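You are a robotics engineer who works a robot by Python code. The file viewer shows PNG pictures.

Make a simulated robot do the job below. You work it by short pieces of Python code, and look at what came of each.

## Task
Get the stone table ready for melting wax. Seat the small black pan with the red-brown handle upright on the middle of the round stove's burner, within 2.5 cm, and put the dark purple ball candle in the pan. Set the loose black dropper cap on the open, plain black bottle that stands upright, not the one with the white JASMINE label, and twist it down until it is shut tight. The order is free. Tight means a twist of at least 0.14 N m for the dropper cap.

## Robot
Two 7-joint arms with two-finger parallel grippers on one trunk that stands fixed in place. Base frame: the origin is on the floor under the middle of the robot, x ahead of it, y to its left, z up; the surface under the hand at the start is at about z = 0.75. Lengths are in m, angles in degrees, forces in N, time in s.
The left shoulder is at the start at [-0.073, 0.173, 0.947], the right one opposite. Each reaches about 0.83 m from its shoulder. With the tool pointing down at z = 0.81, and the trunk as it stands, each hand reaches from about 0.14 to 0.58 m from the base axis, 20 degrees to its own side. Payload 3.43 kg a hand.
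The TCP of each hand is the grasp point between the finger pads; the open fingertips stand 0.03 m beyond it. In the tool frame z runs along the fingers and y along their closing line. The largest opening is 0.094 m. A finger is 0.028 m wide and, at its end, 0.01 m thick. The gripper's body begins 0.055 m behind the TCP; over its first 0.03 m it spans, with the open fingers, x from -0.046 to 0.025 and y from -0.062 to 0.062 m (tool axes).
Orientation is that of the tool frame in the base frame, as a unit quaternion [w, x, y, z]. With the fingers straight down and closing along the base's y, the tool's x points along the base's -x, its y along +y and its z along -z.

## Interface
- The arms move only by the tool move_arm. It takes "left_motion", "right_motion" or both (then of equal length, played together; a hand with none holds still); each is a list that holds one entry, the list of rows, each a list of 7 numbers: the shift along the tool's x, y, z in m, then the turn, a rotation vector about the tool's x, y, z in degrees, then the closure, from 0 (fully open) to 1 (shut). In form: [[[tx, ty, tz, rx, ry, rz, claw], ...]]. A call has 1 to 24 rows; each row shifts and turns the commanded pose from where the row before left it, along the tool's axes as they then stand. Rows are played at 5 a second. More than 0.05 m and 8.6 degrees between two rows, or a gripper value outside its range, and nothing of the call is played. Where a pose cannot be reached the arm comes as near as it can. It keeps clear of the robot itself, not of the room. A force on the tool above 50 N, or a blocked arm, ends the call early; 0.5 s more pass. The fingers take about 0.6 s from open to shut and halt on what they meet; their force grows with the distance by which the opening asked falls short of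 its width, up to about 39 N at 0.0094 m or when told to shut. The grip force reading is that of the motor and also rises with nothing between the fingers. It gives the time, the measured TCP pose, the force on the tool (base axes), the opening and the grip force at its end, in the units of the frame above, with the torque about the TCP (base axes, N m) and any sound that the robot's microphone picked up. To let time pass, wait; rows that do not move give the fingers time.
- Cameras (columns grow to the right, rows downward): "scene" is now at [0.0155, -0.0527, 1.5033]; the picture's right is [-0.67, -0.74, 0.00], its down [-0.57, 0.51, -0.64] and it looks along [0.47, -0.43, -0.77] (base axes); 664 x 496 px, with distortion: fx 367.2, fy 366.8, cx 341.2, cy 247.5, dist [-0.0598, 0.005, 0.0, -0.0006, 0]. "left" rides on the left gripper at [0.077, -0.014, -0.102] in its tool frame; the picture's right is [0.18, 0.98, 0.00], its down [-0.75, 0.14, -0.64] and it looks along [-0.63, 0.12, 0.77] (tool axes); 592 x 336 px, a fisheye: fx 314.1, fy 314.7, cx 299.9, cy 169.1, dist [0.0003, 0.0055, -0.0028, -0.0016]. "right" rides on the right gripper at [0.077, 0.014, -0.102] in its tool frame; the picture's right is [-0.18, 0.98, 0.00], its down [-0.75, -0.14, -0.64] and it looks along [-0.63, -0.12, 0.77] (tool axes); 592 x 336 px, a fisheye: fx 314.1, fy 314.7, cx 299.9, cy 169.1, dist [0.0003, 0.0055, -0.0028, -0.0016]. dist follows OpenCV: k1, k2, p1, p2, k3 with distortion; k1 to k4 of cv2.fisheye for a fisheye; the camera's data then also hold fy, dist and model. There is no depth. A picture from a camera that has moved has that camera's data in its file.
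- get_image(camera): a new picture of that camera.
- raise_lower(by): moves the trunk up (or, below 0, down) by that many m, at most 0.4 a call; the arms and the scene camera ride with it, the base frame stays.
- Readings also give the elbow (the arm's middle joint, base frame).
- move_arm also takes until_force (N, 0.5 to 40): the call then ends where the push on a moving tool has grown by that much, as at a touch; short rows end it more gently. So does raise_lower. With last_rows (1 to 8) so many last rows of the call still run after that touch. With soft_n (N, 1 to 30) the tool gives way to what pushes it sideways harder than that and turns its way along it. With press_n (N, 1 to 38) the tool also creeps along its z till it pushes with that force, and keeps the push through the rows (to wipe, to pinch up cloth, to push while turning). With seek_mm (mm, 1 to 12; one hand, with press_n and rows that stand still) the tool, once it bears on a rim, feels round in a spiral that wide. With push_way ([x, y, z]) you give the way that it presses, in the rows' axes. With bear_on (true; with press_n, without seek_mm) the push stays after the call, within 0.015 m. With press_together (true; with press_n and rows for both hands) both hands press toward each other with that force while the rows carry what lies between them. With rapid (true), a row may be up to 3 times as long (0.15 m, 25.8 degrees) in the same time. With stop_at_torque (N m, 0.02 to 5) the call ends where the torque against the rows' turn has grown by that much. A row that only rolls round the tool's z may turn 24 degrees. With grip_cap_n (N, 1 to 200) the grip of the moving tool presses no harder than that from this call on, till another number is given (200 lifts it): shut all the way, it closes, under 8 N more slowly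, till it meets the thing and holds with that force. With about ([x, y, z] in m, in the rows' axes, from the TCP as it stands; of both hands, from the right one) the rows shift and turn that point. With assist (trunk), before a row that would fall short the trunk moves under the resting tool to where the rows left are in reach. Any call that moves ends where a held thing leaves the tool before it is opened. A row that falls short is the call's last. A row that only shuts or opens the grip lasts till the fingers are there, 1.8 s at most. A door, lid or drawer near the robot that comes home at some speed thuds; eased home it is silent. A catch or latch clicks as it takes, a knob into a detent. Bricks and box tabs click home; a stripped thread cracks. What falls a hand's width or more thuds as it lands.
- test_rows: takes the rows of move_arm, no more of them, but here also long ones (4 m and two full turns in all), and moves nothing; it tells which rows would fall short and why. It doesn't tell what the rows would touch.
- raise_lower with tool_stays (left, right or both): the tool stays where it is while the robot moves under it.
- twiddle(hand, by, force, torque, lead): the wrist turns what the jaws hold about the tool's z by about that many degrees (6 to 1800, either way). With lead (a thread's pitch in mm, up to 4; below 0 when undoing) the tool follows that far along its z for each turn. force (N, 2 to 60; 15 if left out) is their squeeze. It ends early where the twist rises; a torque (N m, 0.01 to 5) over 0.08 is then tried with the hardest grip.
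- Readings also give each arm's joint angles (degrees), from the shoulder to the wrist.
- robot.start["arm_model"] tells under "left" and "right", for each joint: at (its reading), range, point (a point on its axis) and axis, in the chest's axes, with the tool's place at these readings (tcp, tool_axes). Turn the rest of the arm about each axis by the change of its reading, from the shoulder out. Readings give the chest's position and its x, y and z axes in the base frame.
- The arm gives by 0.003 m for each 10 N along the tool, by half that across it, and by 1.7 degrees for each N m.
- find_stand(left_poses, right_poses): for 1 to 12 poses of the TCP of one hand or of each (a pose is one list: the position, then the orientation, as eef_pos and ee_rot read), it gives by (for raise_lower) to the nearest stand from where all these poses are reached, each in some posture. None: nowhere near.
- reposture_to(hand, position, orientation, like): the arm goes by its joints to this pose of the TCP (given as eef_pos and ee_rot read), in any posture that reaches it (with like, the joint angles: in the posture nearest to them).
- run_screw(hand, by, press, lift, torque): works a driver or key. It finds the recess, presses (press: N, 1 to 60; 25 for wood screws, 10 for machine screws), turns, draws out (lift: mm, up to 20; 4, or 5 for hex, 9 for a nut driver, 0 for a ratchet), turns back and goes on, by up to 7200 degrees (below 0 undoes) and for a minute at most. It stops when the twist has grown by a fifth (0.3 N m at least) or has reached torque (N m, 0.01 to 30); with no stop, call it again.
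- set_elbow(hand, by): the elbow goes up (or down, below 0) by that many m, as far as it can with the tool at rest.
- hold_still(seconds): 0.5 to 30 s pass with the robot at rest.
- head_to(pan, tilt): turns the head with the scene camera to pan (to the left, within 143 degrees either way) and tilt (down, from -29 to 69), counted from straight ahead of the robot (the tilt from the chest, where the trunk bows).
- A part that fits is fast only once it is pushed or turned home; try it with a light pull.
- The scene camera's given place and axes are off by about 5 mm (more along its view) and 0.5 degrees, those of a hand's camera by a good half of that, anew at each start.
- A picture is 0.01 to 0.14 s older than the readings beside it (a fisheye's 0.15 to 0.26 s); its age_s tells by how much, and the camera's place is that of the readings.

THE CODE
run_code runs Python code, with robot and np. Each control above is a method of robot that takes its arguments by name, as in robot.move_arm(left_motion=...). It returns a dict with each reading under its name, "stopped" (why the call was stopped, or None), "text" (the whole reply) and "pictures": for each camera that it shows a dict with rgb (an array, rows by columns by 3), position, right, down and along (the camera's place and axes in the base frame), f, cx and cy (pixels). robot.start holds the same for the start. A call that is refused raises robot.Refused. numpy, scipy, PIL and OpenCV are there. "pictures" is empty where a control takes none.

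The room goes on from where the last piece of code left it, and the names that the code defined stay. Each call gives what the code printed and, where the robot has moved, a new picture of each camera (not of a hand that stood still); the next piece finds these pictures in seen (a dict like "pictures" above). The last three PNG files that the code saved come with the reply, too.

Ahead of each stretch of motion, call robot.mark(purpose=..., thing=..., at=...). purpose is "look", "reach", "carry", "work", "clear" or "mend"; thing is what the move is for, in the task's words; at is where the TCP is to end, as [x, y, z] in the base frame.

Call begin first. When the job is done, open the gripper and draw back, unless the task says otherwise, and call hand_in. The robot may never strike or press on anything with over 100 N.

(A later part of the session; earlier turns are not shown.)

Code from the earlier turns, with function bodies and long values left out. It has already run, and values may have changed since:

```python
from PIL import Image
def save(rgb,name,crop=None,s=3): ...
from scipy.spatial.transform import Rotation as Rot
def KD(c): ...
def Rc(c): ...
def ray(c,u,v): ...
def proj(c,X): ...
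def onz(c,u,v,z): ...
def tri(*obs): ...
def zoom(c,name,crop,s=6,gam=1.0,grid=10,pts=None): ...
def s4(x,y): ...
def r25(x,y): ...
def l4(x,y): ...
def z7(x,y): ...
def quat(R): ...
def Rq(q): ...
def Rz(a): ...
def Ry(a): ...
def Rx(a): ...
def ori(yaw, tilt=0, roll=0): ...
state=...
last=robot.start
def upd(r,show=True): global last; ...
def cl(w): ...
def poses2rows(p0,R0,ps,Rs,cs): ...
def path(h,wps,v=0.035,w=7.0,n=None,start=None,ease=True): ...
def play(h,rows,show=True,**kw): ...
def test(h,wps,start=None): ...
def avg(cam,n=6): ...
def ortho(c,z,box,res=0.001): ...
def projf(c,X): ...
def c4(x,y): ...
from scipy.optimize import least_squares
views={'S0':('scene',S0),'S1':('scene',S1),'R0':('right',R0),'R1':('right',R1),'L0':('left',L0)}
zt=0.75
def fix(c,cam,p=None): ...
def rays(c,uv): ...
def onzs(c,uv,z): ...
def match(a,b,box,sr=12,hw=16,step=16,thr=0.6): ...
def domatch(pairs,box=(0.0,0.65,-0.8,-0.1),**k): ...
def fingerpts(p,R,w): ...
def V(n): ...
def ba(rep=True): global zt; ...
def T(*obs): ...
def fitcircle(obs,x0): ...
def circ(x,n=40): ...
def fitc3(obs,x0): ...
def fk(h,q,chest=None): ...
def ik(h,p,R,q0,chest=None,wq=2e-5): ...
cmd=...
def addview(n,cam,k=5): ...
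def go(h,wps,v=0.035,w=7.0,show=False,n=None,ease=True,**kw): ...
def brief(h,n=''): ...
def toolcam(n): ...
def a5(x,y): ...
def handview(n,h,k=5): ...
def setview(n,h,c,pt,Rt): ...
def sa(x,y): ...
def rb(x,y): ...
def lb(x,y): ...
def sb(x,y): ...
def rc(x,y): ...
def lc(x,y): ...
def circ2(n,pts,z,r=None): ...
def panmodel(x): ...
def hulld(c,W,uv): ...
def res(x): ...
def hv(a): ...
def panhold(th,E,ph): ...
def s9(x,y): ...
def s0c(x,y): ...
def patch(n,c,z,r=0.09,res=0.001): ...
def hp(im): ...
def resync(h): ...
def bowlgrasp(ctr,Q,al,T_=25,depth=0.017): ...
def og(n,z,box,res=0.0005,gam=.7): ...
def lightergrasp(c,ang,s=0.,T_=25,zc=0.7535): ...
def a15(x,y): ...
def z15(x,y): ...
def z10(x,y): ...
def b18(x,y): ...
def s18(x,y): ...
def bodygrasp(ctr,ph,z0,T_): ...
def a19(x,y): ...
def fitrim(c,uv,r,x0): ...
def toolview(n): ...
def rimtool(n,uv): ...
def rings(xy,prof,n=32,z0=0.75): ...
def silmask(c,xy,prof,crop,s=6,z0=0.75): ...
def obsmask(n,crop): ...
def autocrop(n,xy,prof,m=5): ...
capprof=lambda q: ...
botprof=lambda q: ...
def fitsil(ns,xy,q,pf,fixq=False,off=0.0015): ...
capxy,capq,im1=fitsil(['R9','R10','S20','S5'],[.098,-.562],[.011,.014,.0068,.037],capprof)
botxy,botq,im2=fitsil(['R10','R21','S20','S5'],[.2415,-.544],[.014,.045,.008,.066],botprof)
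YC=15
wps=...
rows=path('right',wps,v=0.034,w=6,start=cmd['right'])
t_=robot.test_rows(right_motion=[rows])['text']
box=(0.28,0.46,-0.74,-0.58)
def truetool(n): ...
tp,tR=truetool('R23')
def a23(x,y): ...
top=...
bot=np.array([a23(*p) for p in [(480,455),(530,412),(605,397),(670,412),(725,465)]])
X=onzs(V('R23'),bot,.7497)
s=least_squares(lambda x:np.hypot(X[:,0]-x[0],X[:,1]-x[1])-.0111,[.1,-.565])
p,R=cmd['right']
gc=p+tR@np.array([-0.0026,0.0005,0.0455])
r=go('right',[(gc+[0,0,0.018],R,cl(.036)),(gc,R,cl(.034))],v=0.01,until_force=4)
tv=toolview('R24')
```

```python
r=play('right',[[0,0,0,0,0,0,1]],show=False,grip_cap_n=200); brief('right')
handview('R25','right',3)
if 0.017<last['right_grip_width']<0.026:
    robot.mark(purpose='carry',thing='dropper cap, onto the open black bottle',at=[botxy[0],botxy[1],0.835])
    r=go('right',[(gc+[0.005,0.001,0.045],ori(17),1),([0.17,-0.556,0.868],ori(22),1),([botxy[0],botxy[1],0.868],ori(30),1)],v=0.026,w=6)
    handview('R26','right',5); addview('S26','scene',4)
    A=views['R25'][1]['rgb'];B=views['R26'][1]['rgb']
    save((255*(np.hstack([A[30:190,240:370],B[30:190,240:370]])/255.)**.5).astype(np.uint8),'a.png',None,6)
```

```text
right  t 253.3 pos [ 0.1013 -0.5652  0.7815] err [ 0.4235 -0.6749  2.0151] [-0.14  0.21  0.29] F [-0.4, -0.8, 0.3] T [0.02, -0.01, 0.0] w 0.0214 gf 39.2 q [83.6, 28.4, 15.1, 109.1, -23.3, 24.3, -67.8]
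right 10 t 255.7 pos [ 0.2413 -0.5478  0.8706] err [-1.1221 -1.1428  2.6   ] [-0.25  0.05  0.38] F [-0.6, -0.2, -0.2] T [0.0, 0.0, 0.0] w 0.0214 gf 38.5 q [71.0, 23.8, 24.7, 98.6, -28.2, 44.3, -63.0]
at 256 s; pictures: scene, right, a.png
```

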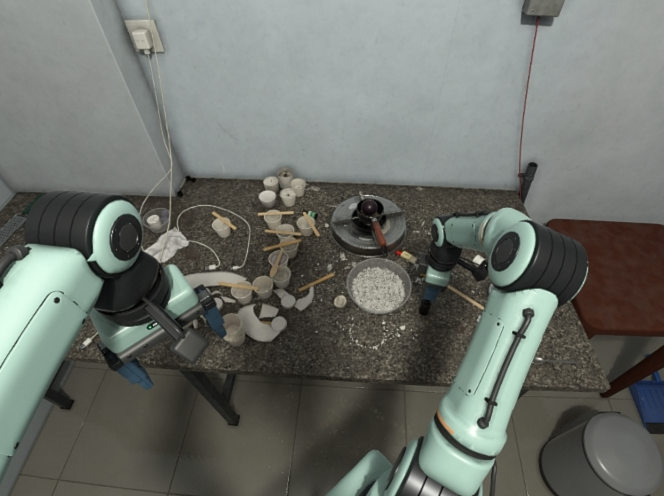

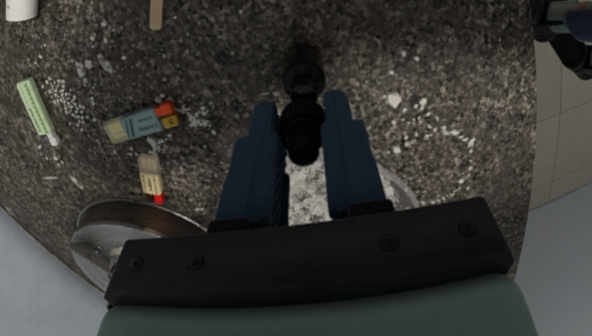

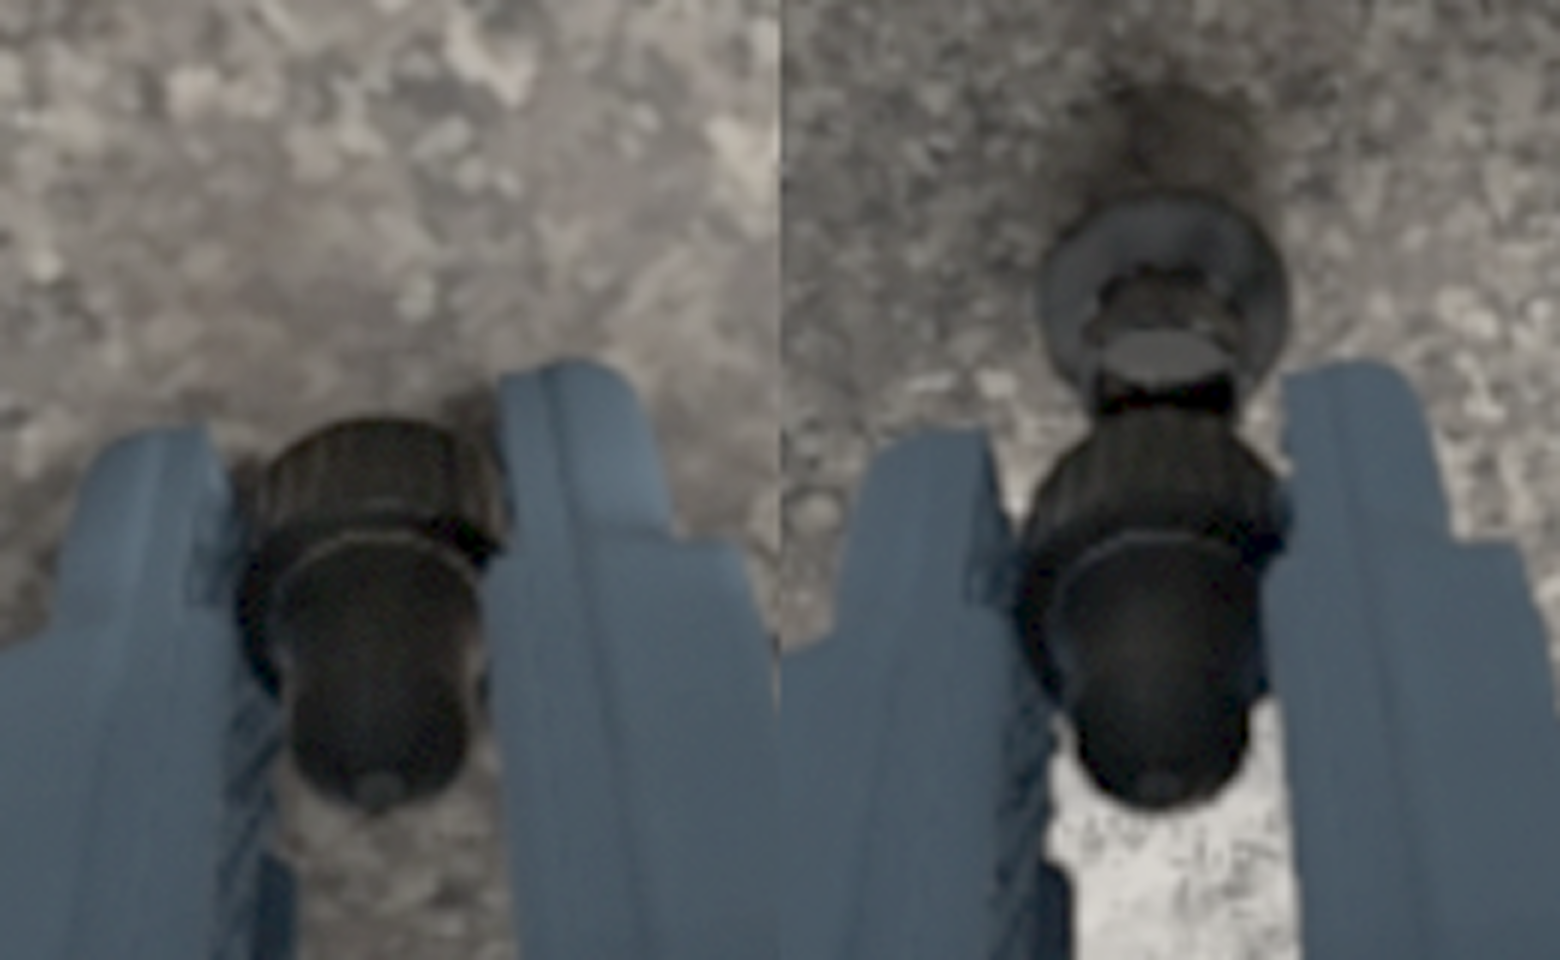

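```python
domatch([('R26','S5'),('R26','R9'),('R26','R10'),('R26','S20'),('R26','R23'),('R26','R0'),('R25','R23'),('R25','S20')],box=(-0.05,0.45,-0.8,-0.35),sr=6,thr=.55); ba(False)
tp,tR=truetool('R26'); print(tp,cmd['right'][0],Rot.from_matrix(tR@cmd['right'][1].T).as_rotvec(degrees=True))
tp25,tR25=truetool('R25'); print('R25',tp25,Rot.from_matrix(tR25@ori(YC).T).as_rotvec(degrees=True))
W=np.vstack(rings(botxy,[(.0135,0),(.0135,.039),(.008,.061)],z0=zt))
zoom(V('R26'),'a.png',(270,35,340,125),12,0.42,5,W)
zoom(V('R25'),'b.png',(265,85,345,175),12,0.42,5)
```

```text
R26 S5 77; R26 R9 42; R26 R10 51; R26 S20 126; R26 R23 16; R26 R0 74; R25 R23 92; R25 S20 84; 
{'scene': array([-0.0052, -0.0036, -0.0064, -0.0003, -0.0026, -0.0061]), 'right': array([-0.0011, -0.0008, -0.0012,  0.0027, -0.0016, -0.0016]), 'left': array([-0.0012,  0.0002,  0.0015, -0.0006, -0.0005, -0.0021])} 0.749252490818737 [ 0.0009 -0.0004]
{'R0': array([ 0.0012,  0.0008,  0.0004,  0.0004, -0.0016,  0.0023]), 'R1': array([-0.0003,  0.0008,  0.0012,  0.0053, -0.0003, -0.0028]), 'L0': array([-0.0001,  0.    ,  0.0002, -0.0002, -0.0002, -0.0007]), 'R2': array([-0.001 , -0.0001,  0.0003,  0.0024, -0.0005,  0.0007]), 'R3': array([-0.0007, -0.    , -0.0011,  0.001 ,  0.0018, -0.0053]), 'R4': array([-0.0002,  0.0003,  0.0005,  0.0013, -0.0026, -0.0008]), 'R5': array([-0., -0., -0.,  0., -0., -0.]), 'R6': array([-0., -0.,  0., -0.,  0., -0.]), 'L6': array([-0.,  0., -0.,  0.,  0., -0.]), 'R7': array([ 0.0002,  0.0002, -0.0012, -0.0049,  0.0009, -0.0004]), 'L7': array([ 0.,  0., -0.,  0., -0., -0.]), 'R8': array([ 0.0001, -0.0009, -0.0007,  0.0013, -0.0021,  0.0035]), 'R9': array([-0.0003, -0.0005, -0.0002, -0.0006,  0.0005, -0.0003]), 'R10': array([ 0.0008, -0.0004,  0.0009, -0.0041,  0.0001,  0.001 ]), 'R11':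 array([ 0.001 ,  0.0005,  0.    , -0.006 ,  0.0015,  0.0038]), 'R12': array([ 0., -0.,  0.,  0.,  0., -0.]), 'R13': array([ 0.,  0., -0., -0., -0.,  0.]), 'R14': array([-0.0006, -0.0004, -0.0003,  0.    ,  0.0023, -0.0017]), 'R15': array([-0.0003, -0.0007, -0.0002, -0.0038,  0.003 , -0.0019]), 'R16': array([ 0.,  0.,  0., -0.,  0.,  0.]), 'R17': array([-0.,  0., -0., -0.,  0.,  0.]), 'R18': array([ 0., -0.,  0.,  0., -0.,  0.]), 'R19': array([ 0.0001,  0.001 ,  0.0027, -0.0005, -0.0049,  0.0028]), 'R20': array([-0.,  0.,  0., -0.,  0., -0.]), 'R21': array([ 0., -0.,  0., -0.,  0.,  0.]), 'R22': array([ 0., -0.,  0.,  0.,  0.,  0.]), 'R23': array([-0.0006,  0.0002, -0.0007,  0.0026,  0.0007, -0.0039]), 'R24': array([-0.,  0., -0.,  0.,  0., -0.]), 'R25': array([-0.0005, -0.0007, -0.0001,  0.0011, -0.0002,  0.0008]), 'R26': array([ 0.0008,  0.0004, -0.0007,  0.0027, -0.0005,  0.001 ])}
[ 0.2412 -0.546   0.8696] [ 0.2424 -0.5467  0.868 ] [-0.1782  0.2244  0.1064]
R25 [ 0.0998 -0.5651  0.7796] [-0.0626  0.1525  0.0847]
at 256 s; pictures: a.png, b.png
```

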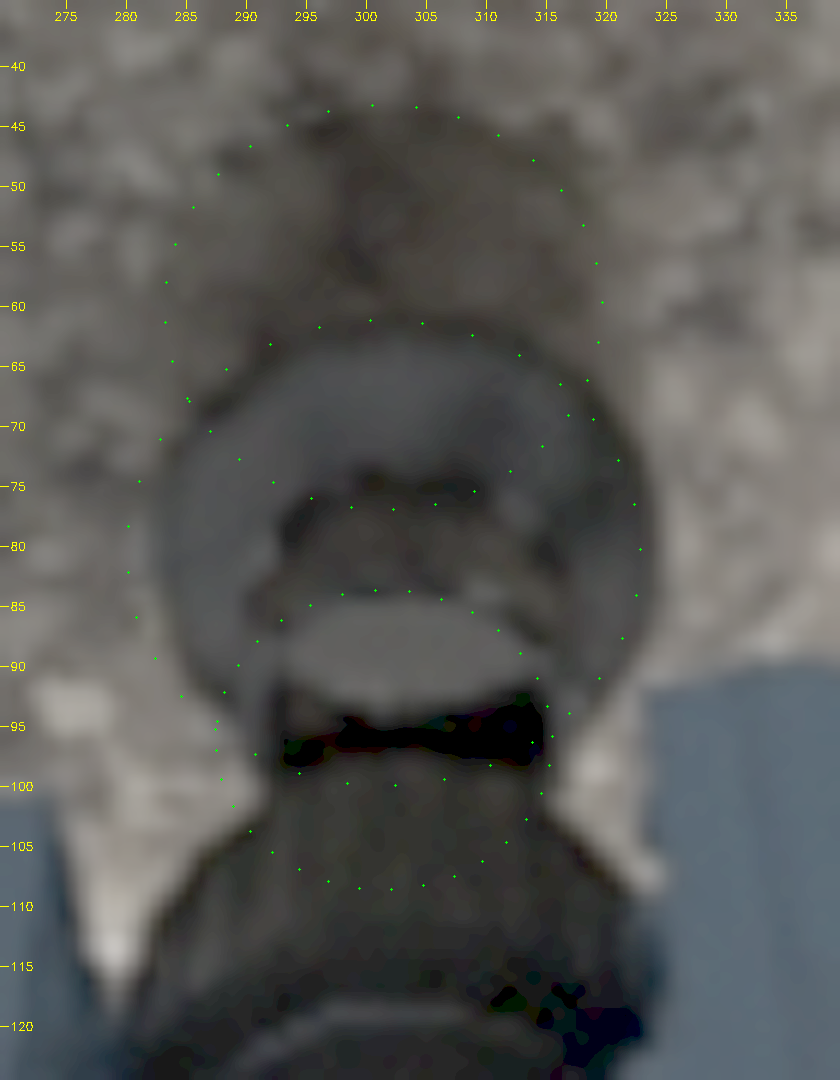

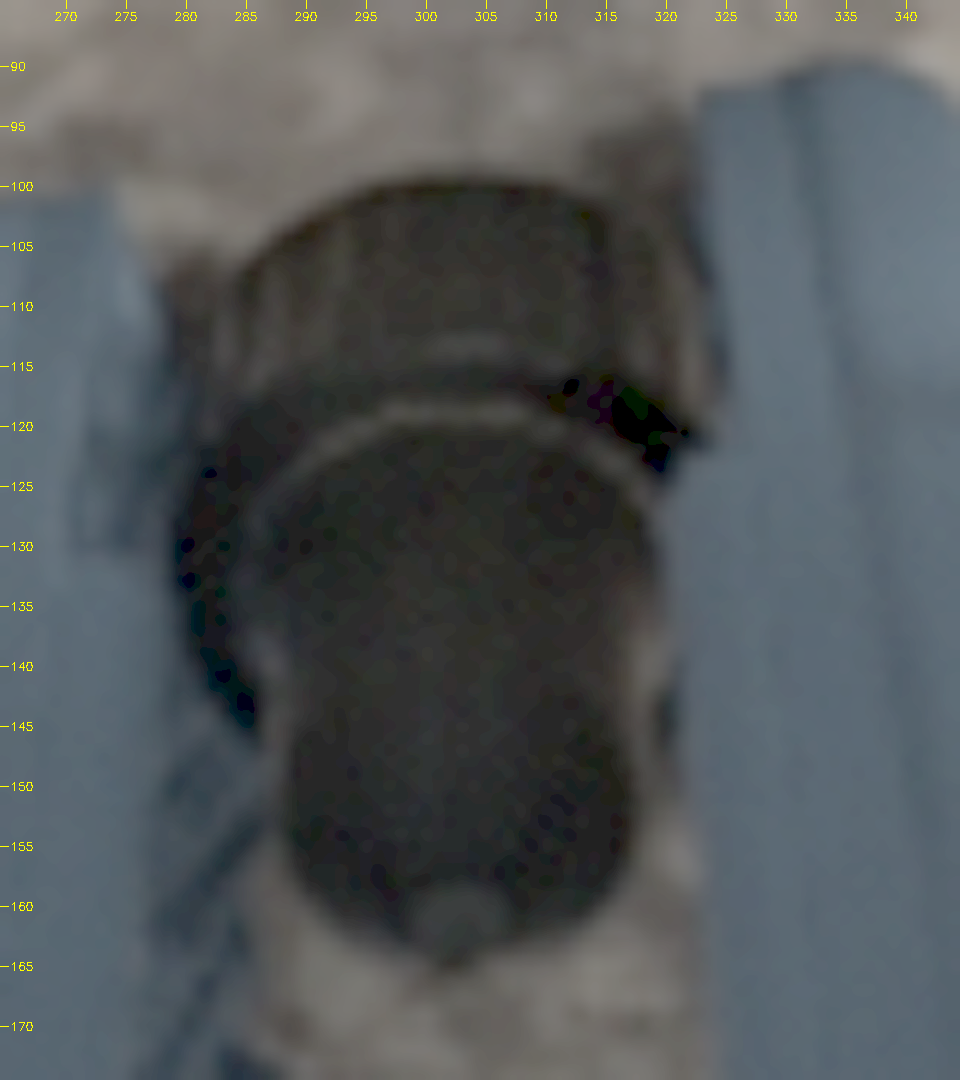

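```python
def b25(x,y): return (265+x/12-.5,85+y/12-.5)
def a26(x,y): return (270+x/12-.5,35+y/12-.5)
tv=toolview('R25')
cb=np.array([b25(*p) for p in [(235,280),(290,222),(370,183),(460,172),(560,185),(605,205)]])
X=onzs(tv,cb,.0303); s=least_squares(lambda x:np.hypot(X[:,0]-x[0],X[:,1]-x[1])-.0112,[0,0]); cap_t=np.r_[s.x,.0303]; print('cap base in tool',cap_t,'tip',onz(tv,*b25(460,915),.0303-.0315))
mouth=np.array([a26(*p) for p in [(275,680),(290,630),(340,602),(410,595),(480,615),(530,660),(545,720),(272,740)]])
for z in (.808,.81,.812):
    X=onzs(V('R26'),mouth,z); s=least_squares(lambda x:np.hypot(X[:,0]-x[0],X[:,1]-x[1])-x[2],[*botxy,.006]); print(z,s.x,tR.T@(np.r_[s.x[:2],z]-tp))
sh=np.array([a26(*p) for p in [(143,540),(165,440),(230,365),(320,325),(410,312),(500,330),(590,385),(645,470),(660,560),(640,660),(175,660)]])
for z in (.786,.788,.79):
    X=onzs(V('R26'),sh,z); s=least_squares(lambda x:np.hypot(X[:,0]-x[0],X[:,1]-x[1])-x[2],[*botxy,.013]); print(z,s.x,tR.T@(np.r_[s.x[:2],z]-tp))
```

```text
cap base in tool [ 0.0008 -0.      0.0303] tip [-0.0002 -0.0005 -0.0012]
0.808 [ 0.2418 -0.5459  0.0066] [-0.0009 -0.0001  0.0616]
0.81 [ 0.2409 -0.5462  0.0066] [0.     0.0001 0.0596]
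0.812 [ 0.24   -0.5465  0.0065] [0.001  0.0002 0.0576]
0.786 [ 0.2428 -0.5455  0.0139] [-0.0021 -0.0003  0.0836]
0.788 [ 0.242  -0.5458  0.0138] [-0.0012 -0.0001  0.0816]
0.79 [ 0.2412 -0.5461  0.0136] [-0.0004 -0.      0.0796]
at 256 s; pictures: none, as the robot has not moved
```

```python
p,R=cmd['right']; YS=125
pc=np.array([p[0]+0.0004,p[1]+0.0002,0.856])
wps=[((p+pc)/2+[0,0,.003],ori(78),1),(pc,ori(YS),1)]
print(test('right',wps))
r=go('right',wps,v=0.02,w=8.0)
print([l for l in r['text'].split('\n') if 'allow' in l])
handview('R27','right',6)
domatch([('R27','S5'),('R27','R9'),('R27','R26'),('R27','S20'),('R27','R23')],box=(-0.05,0.45,-0.8,-0.3),sr=6,thr=.55); ba(False)
tp,tR=truetool('R27'); print(tp,cmd['right'][0],Rot.from_matrix(tR@cmd['right'][1].T).as_rotvec(degrees=True))
W=np.vstack(rings([.2415,-.546],[(.0135,0),(.0137,.039),(.008,.0605)],z0=zt))
zoom(V('R27'),'a.png',(270,40,340,130),12,0.42,5,W)
```

```text
every row is in reach
right 15 t 259.6 pos [ 0.2425 -0.5478  0.8564] err [-0.3221 -1.3428  0.4   ] [-0.05  0.15  0.23] F [-0.2, -1.1, 0.0] T [-0.01, 0.04, -0.03] w 0.0214 gf 39.0 q [83.0, 29.2, 41.4, 98.3, -40.9, 47.1, -148.8]
["right joints allow a turn about the tool's z of: [360.0, -40.0]"]
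R27 S5 117; R27 R9 62; R27 R26 19; R27 S20 125; R27 R23 30; 
{'scene': array([-0.0048, -0.0038, -0.0063, -0.0004, -0.0031, -0.0061]), 'right': array([-0.0011, -0.0007, -0.001 ,  0.0026, -0.0014, -0.0014]), 'left': array([-0.0014,  0.0003,  0.0015, -0.0007, -0.0003, -0.0022])} 0.7491688967905467 [ 0.0009 -0.0005]
{'R0': array([ 0.001 ,  0.0008,  0.0003,  0.0003, -0.0015,  0.002 ]), 'R1': array([-0.0002,  0.0009,  0.0012,  0.0054, -0.0003, -0.003 ]), 'L0': array([-0.0001,  0.    ,  0.0002, -0.0002, -0.0001, -0.0008]), 'R2': array([-0.0009, -0.0001,  0.0002,  0.0025, -0.0005,  0.0004]), 'R3': array([-0.0005, -0.0001, -0.0013,  0.0012,  0.0017, -0.0057]), 'R4': array([ 0.    ,  0.0002,  0.0003,  0.0015, -0.0026, -0.0011]), 'R5': array([-0., -0., -0., -0., -0.,  0.]), 'R6': array([ 0.,  0., -0.,  0.,  0.,  0.]), 'L6': array([ 0.,  0., -0.,  0., -0., -0.]), 'R7': array([ 0.0003,  0.0002, -0.0012, -0.0049,  0.001 , -0.0005]), 'L7': array([-0.,  0., -0., -0., -0., -0.]), 'R8': array([ 0.0001, -0.0009, -0.0007,  0.0014, -0.002 ,  0.0033]), 'R9': array([-0.0004, -0.0006, -0.0002, -0.0006,  0.0006, -0.0004]), 'R10': array([ 0.0007, -0.0004,  0.0008, -0.0039,  0.0002,  0.0009]), 'R11': array([ 0.0011,  0.0006, -0.0001, -0.0059,  0.0016,  0.0036]), 'R12': array([ 0.,  0.,  0.,  0.,  0., -0.]), 'R13': array([-0., -0., -0., -0.,  0.,  0.]), 'R14': array([-0.0006, -0.0004, -0.0002,  0.0001,  0.0023, -0.0018]), 'R15': array([-0.0001, -0.0008, -0.0003, -0.0037,  0.0031, -0.0021]), 'R16': array([-0.,  0., -0.,  0., -0.,  0.]), 'R17': array([-0., -0., -0.,  0., -0., -0.]), 'R18': array([ 0., -0., -0., -0., -0.,  0.]), 'R19': array([ 0.0002,  0.001 ,  0.0027, -0.0004, -0.0048,  0.0027]), 'R20': array([ 0.,  0.,  0., -0.,  0.,  0.]), 'R21': array([ 0., -0.,  0., -0., -0., -0.]), 'R22': array([-0.,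  0., -0., -0.,  0., -0.]), 'R23': array([-0.0008,  0.0001, -0.0007,  0.0023,  0.0007, -0.0043]), 'R24': array([ 0., -0., -0.,  0.,  0.,  0.]), 'R25': array([-0.0007, -0.0007, -0.0001,  0.001 , -0.0003,  0.0004]), 'R26': array([ 0.0006,  0.0004, -0.0008,  0.0026, -0.0004,  0.0004]), 'R27': array([ 0.0007,  0.0004,  0.0007, -0.0009,  0.0006,  0.0042])}
[ 0.2415 -0.5466  0.8558] [ 0.2428 -0.5465  0.856 ] [-0.0663  0.2591 -0.0556]
at 260 s; pictures: scene, right, a.png
```

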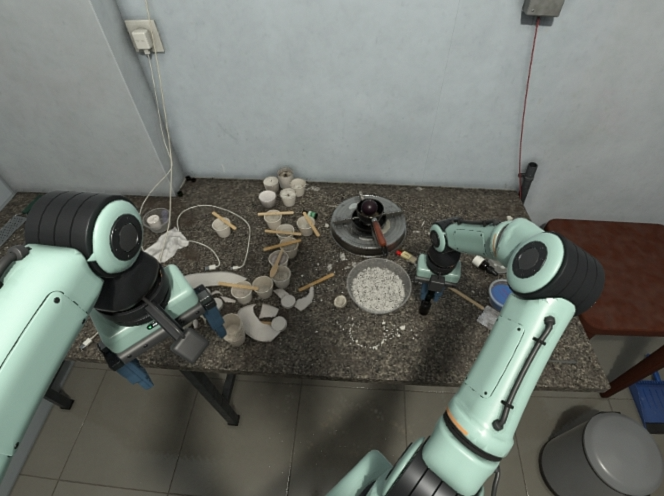

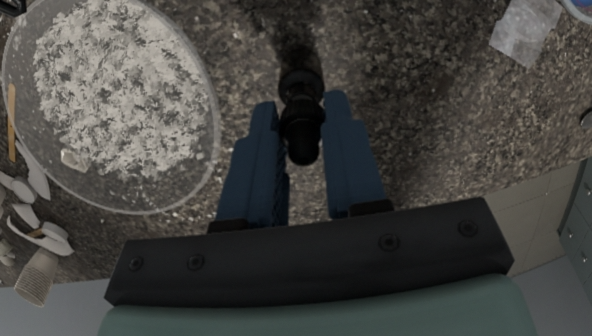

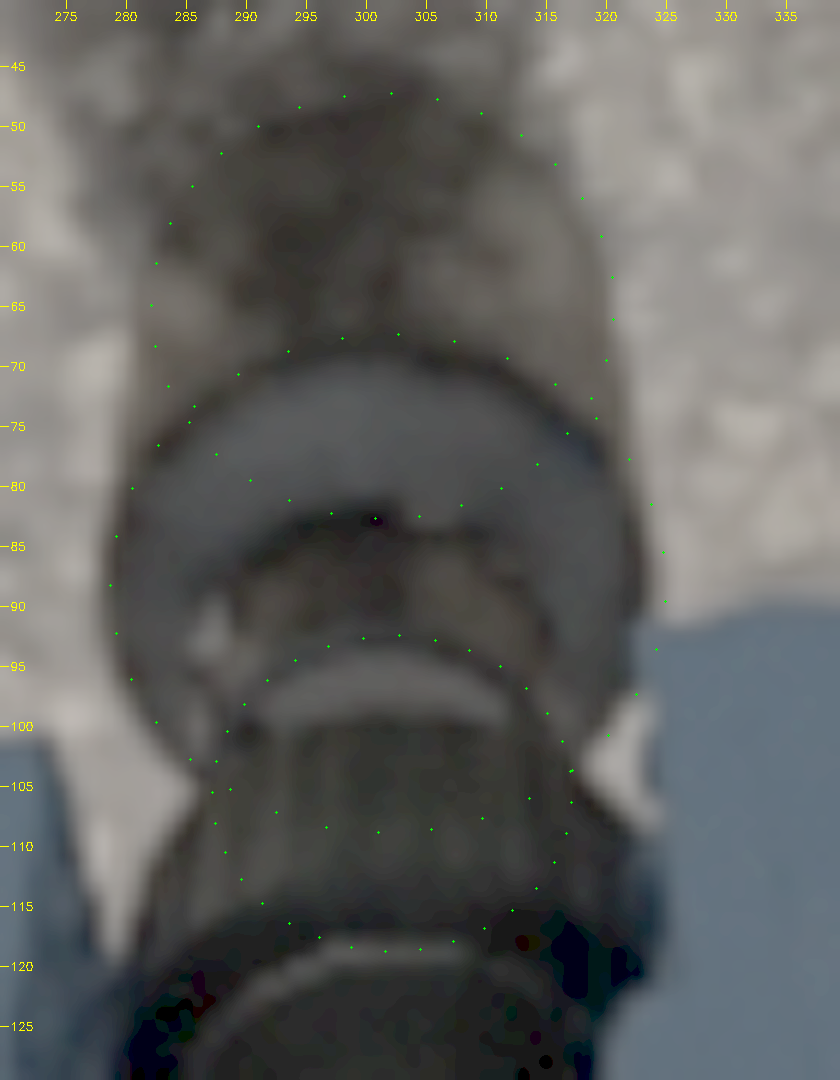

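```python
def a27(x,y): return (270+x/12-.5,40+y/12-.5)
sh27=np.array([a27(*p) for p in [(102,580),(125,480),(190,405),(280,360),(370,345),(470,362),(560,415),(620,490),(647,580),(125,690)]])
m27=np.array([a27(*p) for p in [(258,710),(300,668),(385,648),(460,668),(508,710)]])
def res(x):
    o=[]
    for n,uv,z,r_ in (('R26',sh,x[2],x[3]),('R27',sh27,x[2],x[3]),('R26',mouth,x[4],x[5]),('R27',m27,x[4],x[5])):
        X=onzs(V(n),uv,z); o.append(np.hypot(X[:,0]-x[0],X[:,1]-x[1])-r_)
    return np.concatenate(o)
s=least_squares(res,[.2415,-.546,.789,.0137,.81,.0066]); print(s.x,s.fun.std()); botxy=s.x[:2]
capw=tp+tR@np.array([0.0005,-0.0001,.0303]); d=botxy-capw[:2]; print('cap base',capw,'delta',d)
p,R=cmd['right']; pc=np.r_[p[:2]+d,0]
r=go('right',[(pc+[0,0,.845],R,1),(pc+[0,0,.829],R,1)],v=0.004,until_force=3.5); print(r['stopped'])
handview('R28','right',4)
zoom(V('R28'),'a.png',(265,50,345,175),9,0.42,5)
```

```text
[ 0.2419 -0.5458  0.7887  0.0136  0.808   0.0067] 0.0002708554374598924
cap base [ 0.2417 -0.547   0.8255] delta [0.0003 0.0012]
STOPPED stopped in row 9 (right hand): the force on the tool changed by as much as was asked; the commanded pose now lies on the row's line, as far along as the tool got
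right 9 t 262.0 pos [ 0.242  -0.5466  0.832 ] err [0. 0. 0.] [0. 0. 0.] F [0.5, -0.6, 0.0] T [0.06, -0.02, -0.02] w 0.0214 gf 38.9 q [82.2, 32.3, 40.4, 98.6, -44.4, 44.9, -146.3]
stopped in row 9 (right hand): the force on the tool changed by as much as was asked; the commanded pose now lies on the row's line, as far along as the tool got
at 263 s; pictures: scene, right, a.png
```

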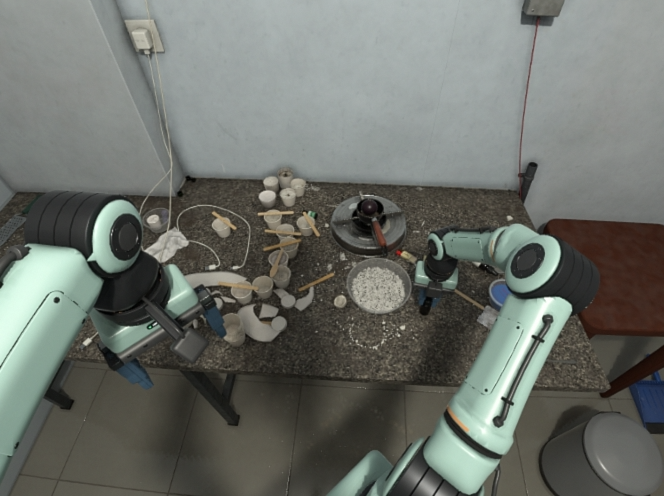

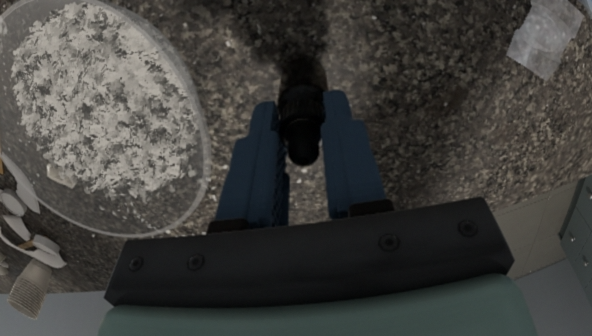

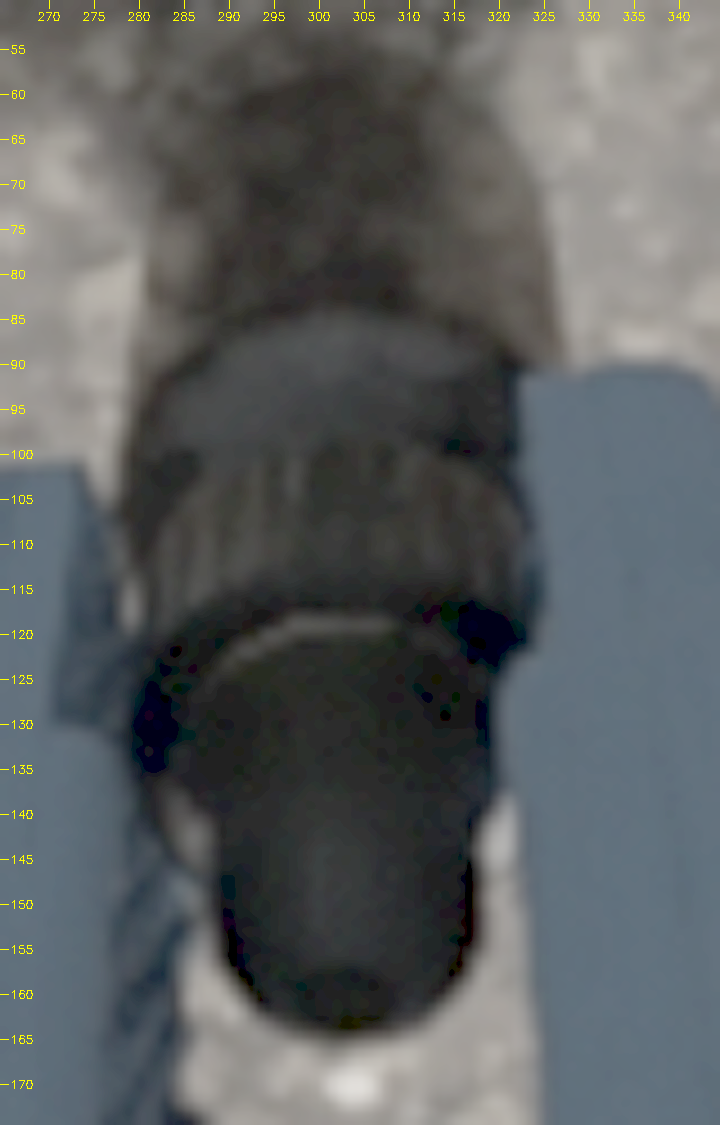

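```python
robot.mark(purpose='work',thing='dropper cap: twist it down',at=[botxy[0],botxy[1],0.829])
turned=0
def yaw_of(R): f=-R[:,0]; return np.degrees(np.arctan2(f[1],f[0]))
def twist(rows,**kw):
    global turned
    y0=yaw_of(state['right'][1]); r=upd(robot.move_arm(right_motion=[rows],**kw),False); cmd['right']=state['right']
    want=sum(x[5] for x in rows); d=(y0-yaw_of(state['right'][1]))%360
    if d>want+30: d-=360
    turned+=d
    for l in r['text'].split('\n'):
        if not l.startswith(('left','chest','head','trunk')): print(l)
    print('turned',round(d,1),'total',round(turned,1),'fk',fk('right',r['right_joint angles'])[0]); return r
r=twist([[0,0,0,0,0,0,1]]+[[0,0,0,0,0,12,1]]*10,press_n=14,stop_at_torque=0.12)
handview('R29','right',4)
zoom(V('R29'),'a.png',(265,50,345,175),9,0.42,5)
```

```text
time_s: 265.5
right_eef_pos: [0.2415, -0.5473, 0.8301]
right_ee_rot: [0.001, -0.048, 0.999, -0.004]
right_ft_force: [-0.1, 0.5, 11.2]
right_torque: [0.01, 0.02, 0.01]
right_grip_width: 0.0214
right_grasp_force: 39.0
right_joint angles: [61.5, 27.5, 11.7, 98.4, -23.7, 37.6, -41.5]
right_elbow: [0.0812, -0.408, 1.2498]
right joints allow a turn about the tool's z of: [280.0, -150.0]
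turned 119.5 total 119.5 fk [ 0.2427 -0.5475  0.8312]
at 266 s; pictures: scene, right, a.png
```

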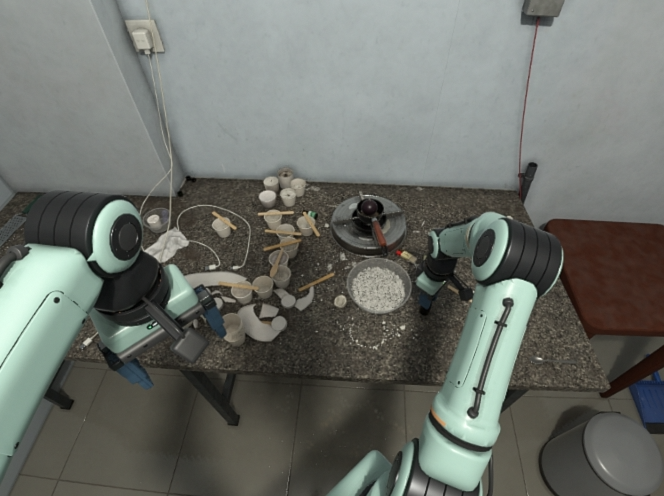

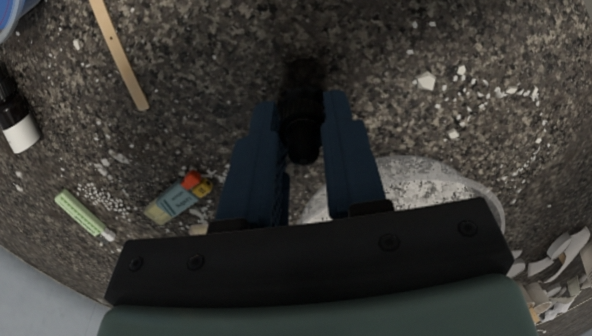

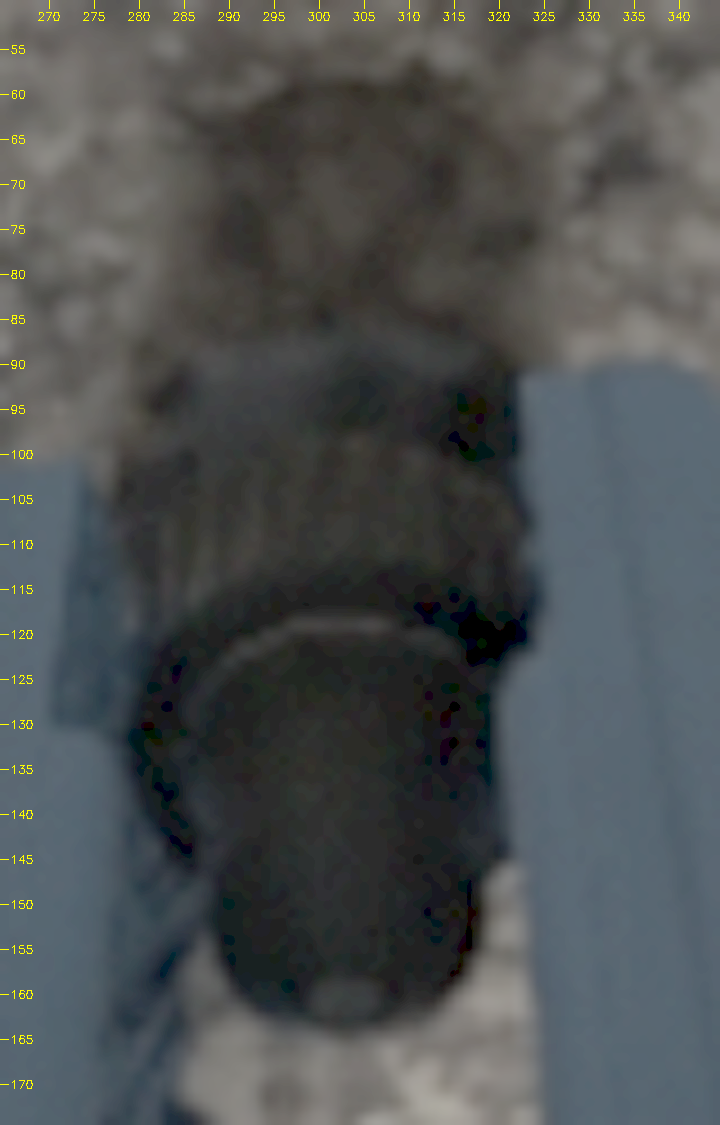

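```python
r=twist([[0,0,0,0,0,10,1]]*21,press_n=26,stop_at_torque=0.09)
handview('R30','right',4)
zoom(V('R30'),'a.png',(265,50,345,175),9,0.42,5)
```

```text
time_s: 269.7
right_eef_pos: [0.2422, -0.5475, 0.829]
right_ee_rot: [0.0, 0.906, 0.423, 0.0]
right_ft_force: [-0.3, 0.9, 2.8]
right_torque: [0.09, -0.06, 0.02]
right_grip_width: 0.0214
right_grasp_force: 39.1
right_joint angles: [34.8, 29.1, -24.1, 98.1, 6.1, 35.9, 70.5]
right_elbow: [0.1339, -0.3767, 1.2543]
right joints allow a turn about the tool's z of: [140.0, -290.0]
stopped in row 16 (right hand): the torque grew by the amount asked; the commanded pose is now the measured one
turned 135.4 total 254.9 fk [ 0.2409 -0.5489  0.8302]
at 271 s; pictures: scene, right, a.png
```

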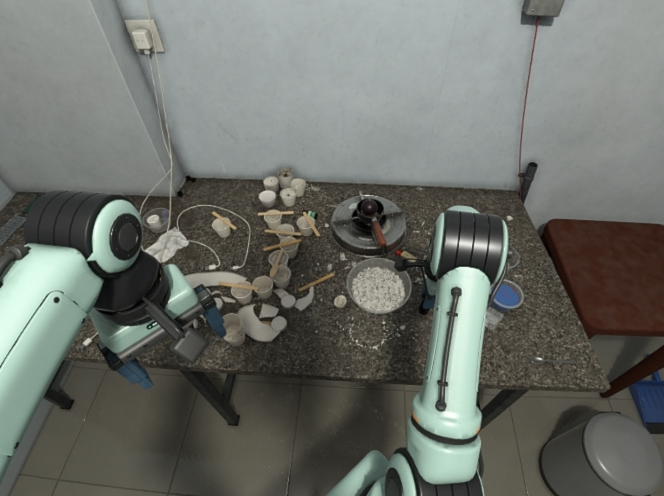

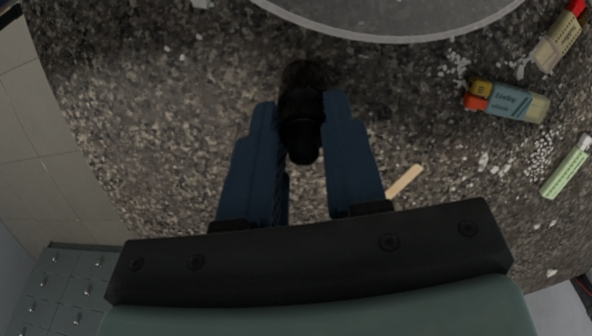

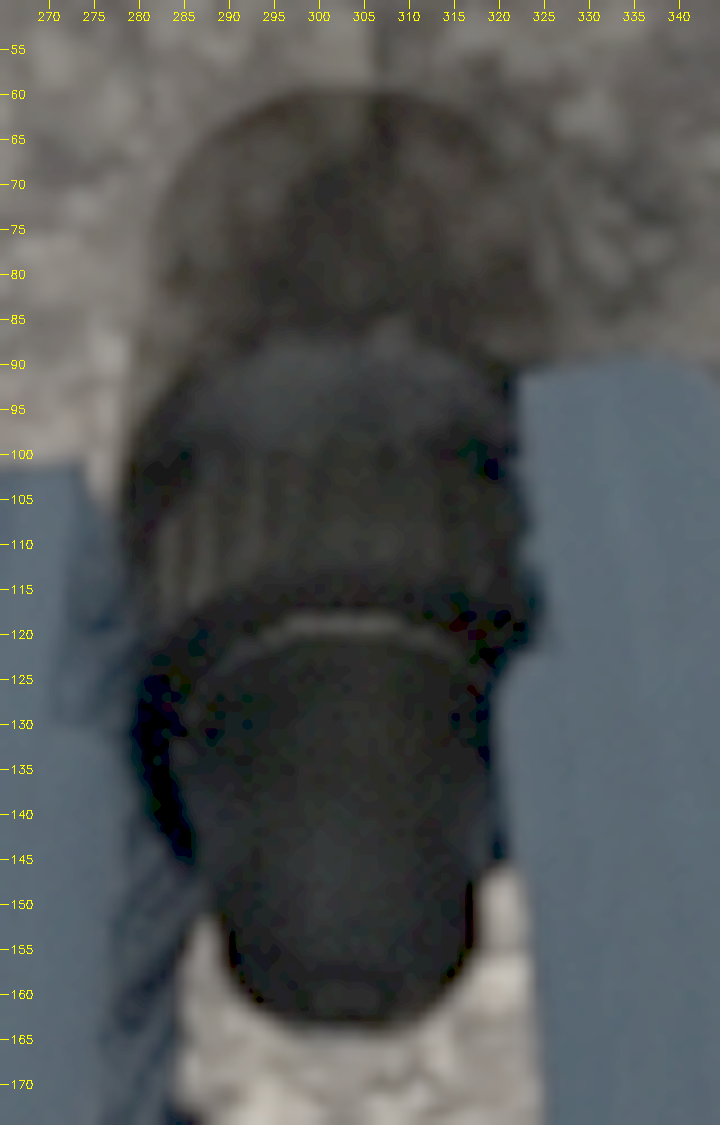

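```python
r=twist([[0,0,0,0,0,0,1]]*4+[[0,0,0,0,0,2,1]]*10+[[0,0,0,0,0,0,1]]*2,press_n=35,stop_at_torque=0.22,bear_on=True)
```

```text
time_s: 275.9
right_eef_pos: [0.2418, -0.5498, 0.8283]
right_ee_rot: [0.003, 0.964, 0.265, 0.002]
right_ft_force: [-1.3, 1.6, 35.0]
right_mean force: [-1.82, 1.89, 34.88]
right_still pressing with: 35
right_torque: [0.24, 0.14, -0.01]
right_grip_width: 0.0214
right_grasp_force: 39.1
right_joint angles: [31.6, 30.6, -29.1, 97.4, 11.6, 36.2, 85.5]
right_elbow: [0.1448, -0.3699, 1.2497]
right joints allow a turn about the tool's z of: [120.0, -310.0]
turned 19.3 total 274.2 fk [ 0.243  -0.5499  0.828 ]
at 276 s; pictures: scene, right
```

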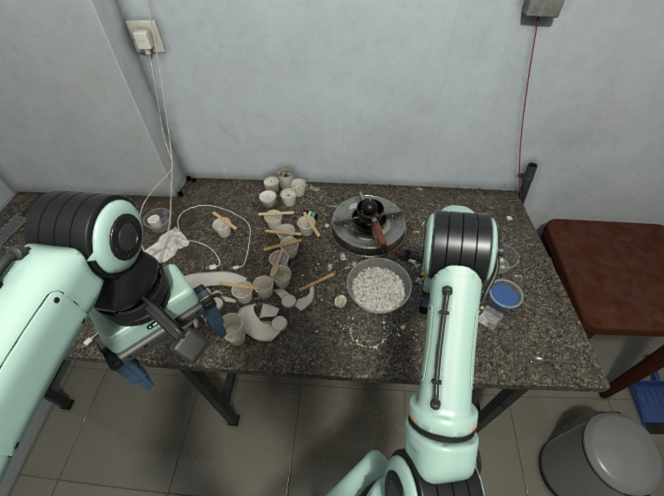

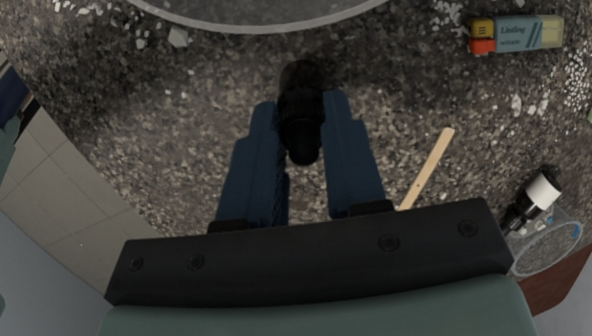

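```python
r=twist([[0,0,0,0,0,4.5,1]]*22,press_n=33,stop_at_torque=0.16,bear_on=True)
handview('R31','right',4)
zoom(V('R31'),'a.png',(265,50,345,175),9,0.42,5)
```

```text
time_s: 277.3
right_eef_pos: [0.2426, -0.5503, 0.8289]
right_ee_rot: [0.001, 0.969, 0.248, 0.002]
right_ft_force: [-0.5, 1.5, 3.2]
right_torque: [0.19, 0.06, -0.04]
right_grip_width: 0.0214
right_grasp_force: 39.1
right_joint angles: [30.9, 30.5, -29.9, 97.5, 12.0, 36.5, 87.2]
right_elbow: [0.1462, -0.3667, 1.2509]
right joints allow a turn about the tool's z of: [120.0, -310.0]
stopped in row 3 (right hand): the torque grew by the amount asked; the commanded pose is now the measured one
turned 2.0 total 276.3 fk [ 0.2417 -0.5505  0.8282]
at 278 s; pictures: scene, a.png
```

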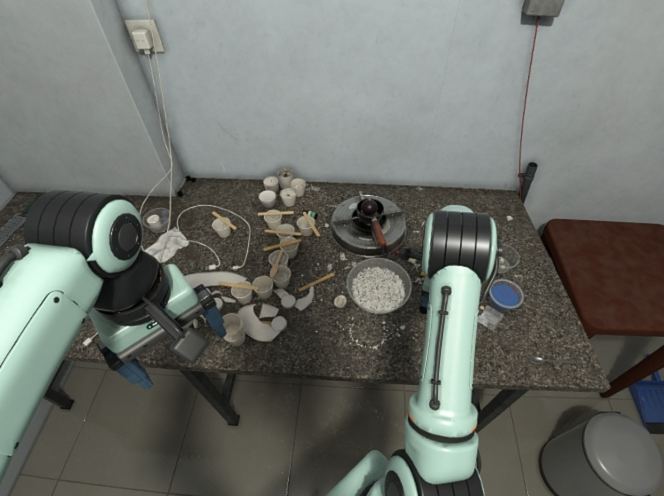

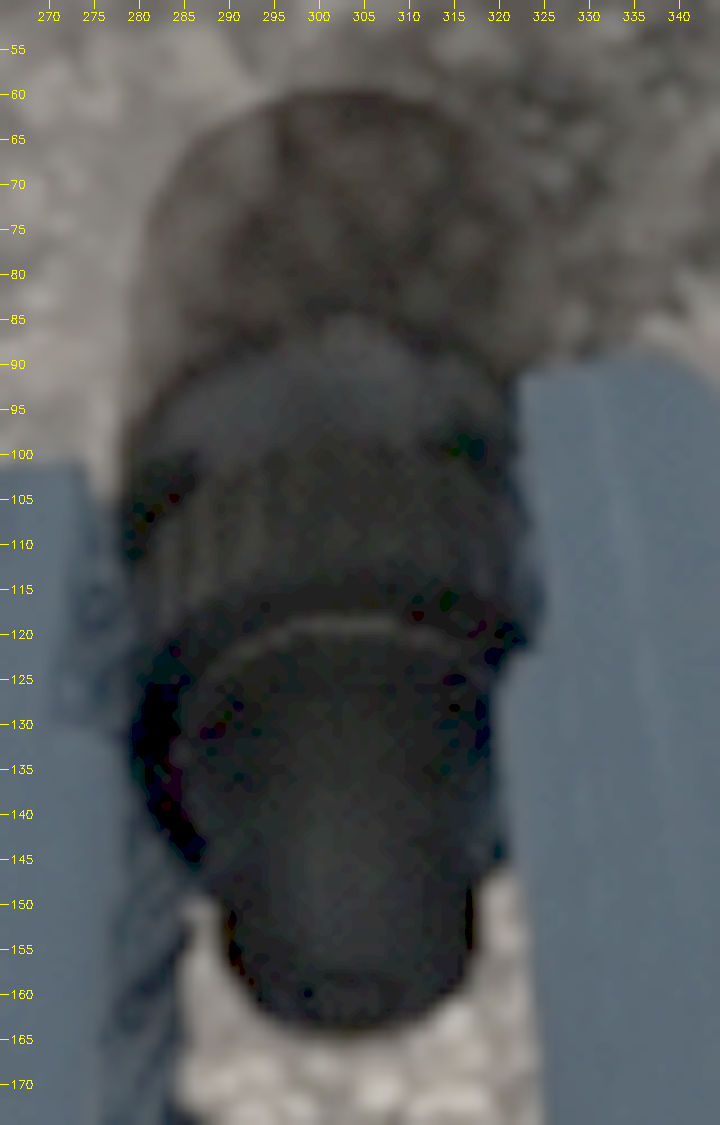

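```python
r=twist([[0,0,0,0,0,0,1]]*4+[[0,0,0,0,0,3.5,1]]*10,press_n=38,stop_at_torque=0.21)
```

```text
time_s: 280.1
right_eef_pos: [0.243, -0.5522, 0.8284]
right_ee_rot: [0.003, 0.974, 0.225, 0.005]
right_ft_force: [-0.6, 1.5, 3.8]
right_torque: [0.12, 0.04, 0.01]
right_grip_width: 0.0214
right_grasp_force: 39.0
right_joint angles: [30.8, 30.7, -30.5, 97.2, 13.2, 36.5, 88.8]
right_elbow: [0.1454, -0.3695, 1.2513]
right joints allow a turn about the tool's z of: [120.0, -310.0]
stopped in row 7 (right hand): the torque grew by the amount asked; the commanded pose is now the measured one
turned 2.7 total 279.0 fk [ 0.2418 -0.5529  0.8285]
at 280 s; pictures: scene
```

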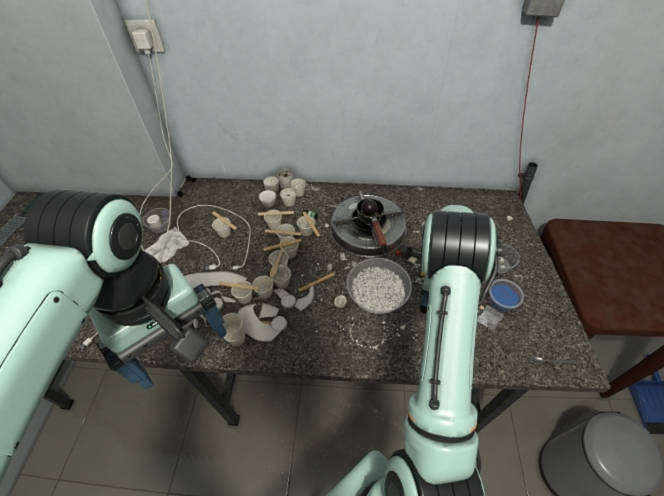

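```python
robot.mark(purpose='clear',thing='dropper cap on the black bottle',at=[0.235,-0.53,0.96])
r=play('right',[[0,0,0,0,0,0,cl(.036)]],show=False); brief('right')
p,R=cmd['right']
if last['right_grip_width']>0.03:
    r=go('right',[(p+[0,0,0.05],R,cl(.04)),([0.20,-0.56,0.97],ori(-125),0)],v=0.028,w=6)
    handview('R32','right',5); addview('S32','scene',6)
    zoom(V('R32'),'a.png',(200,0,400,130),6,0.5,10)
    zoom(V('S32'),'b.png',(320,180,460,330),7,0.65,10)
```

```text
right  t 281.6 pos [ 0.2437 -0.5536  0.8287] err [ 0.7 -1.4  0.3] [0.17 0.27 0.  ] F [-0.2, 0.8, 0.4] T [-0.03, 0.04, 0.01] w 0.0367 gf 0.0 q [30.6, 30.8, -30.6, 97.1, 13.1, 36.7, 89.0]
right 9 t 283.8 pos [ 0.2009 -0.561   0.9693] err [ 0.9 -1.  -0.7] [ 0.15 -0.05  0.03] F [0.2, 0.1, -0.1] T [-0.02, 0.02, 0.0] w 0.0914 gf 0.0 q [28.2, 11.3, -32.4, 97.1, -0.2, 53.8, 65.1]
at 284 s; pictures: scene, right, a.png, b.png
```

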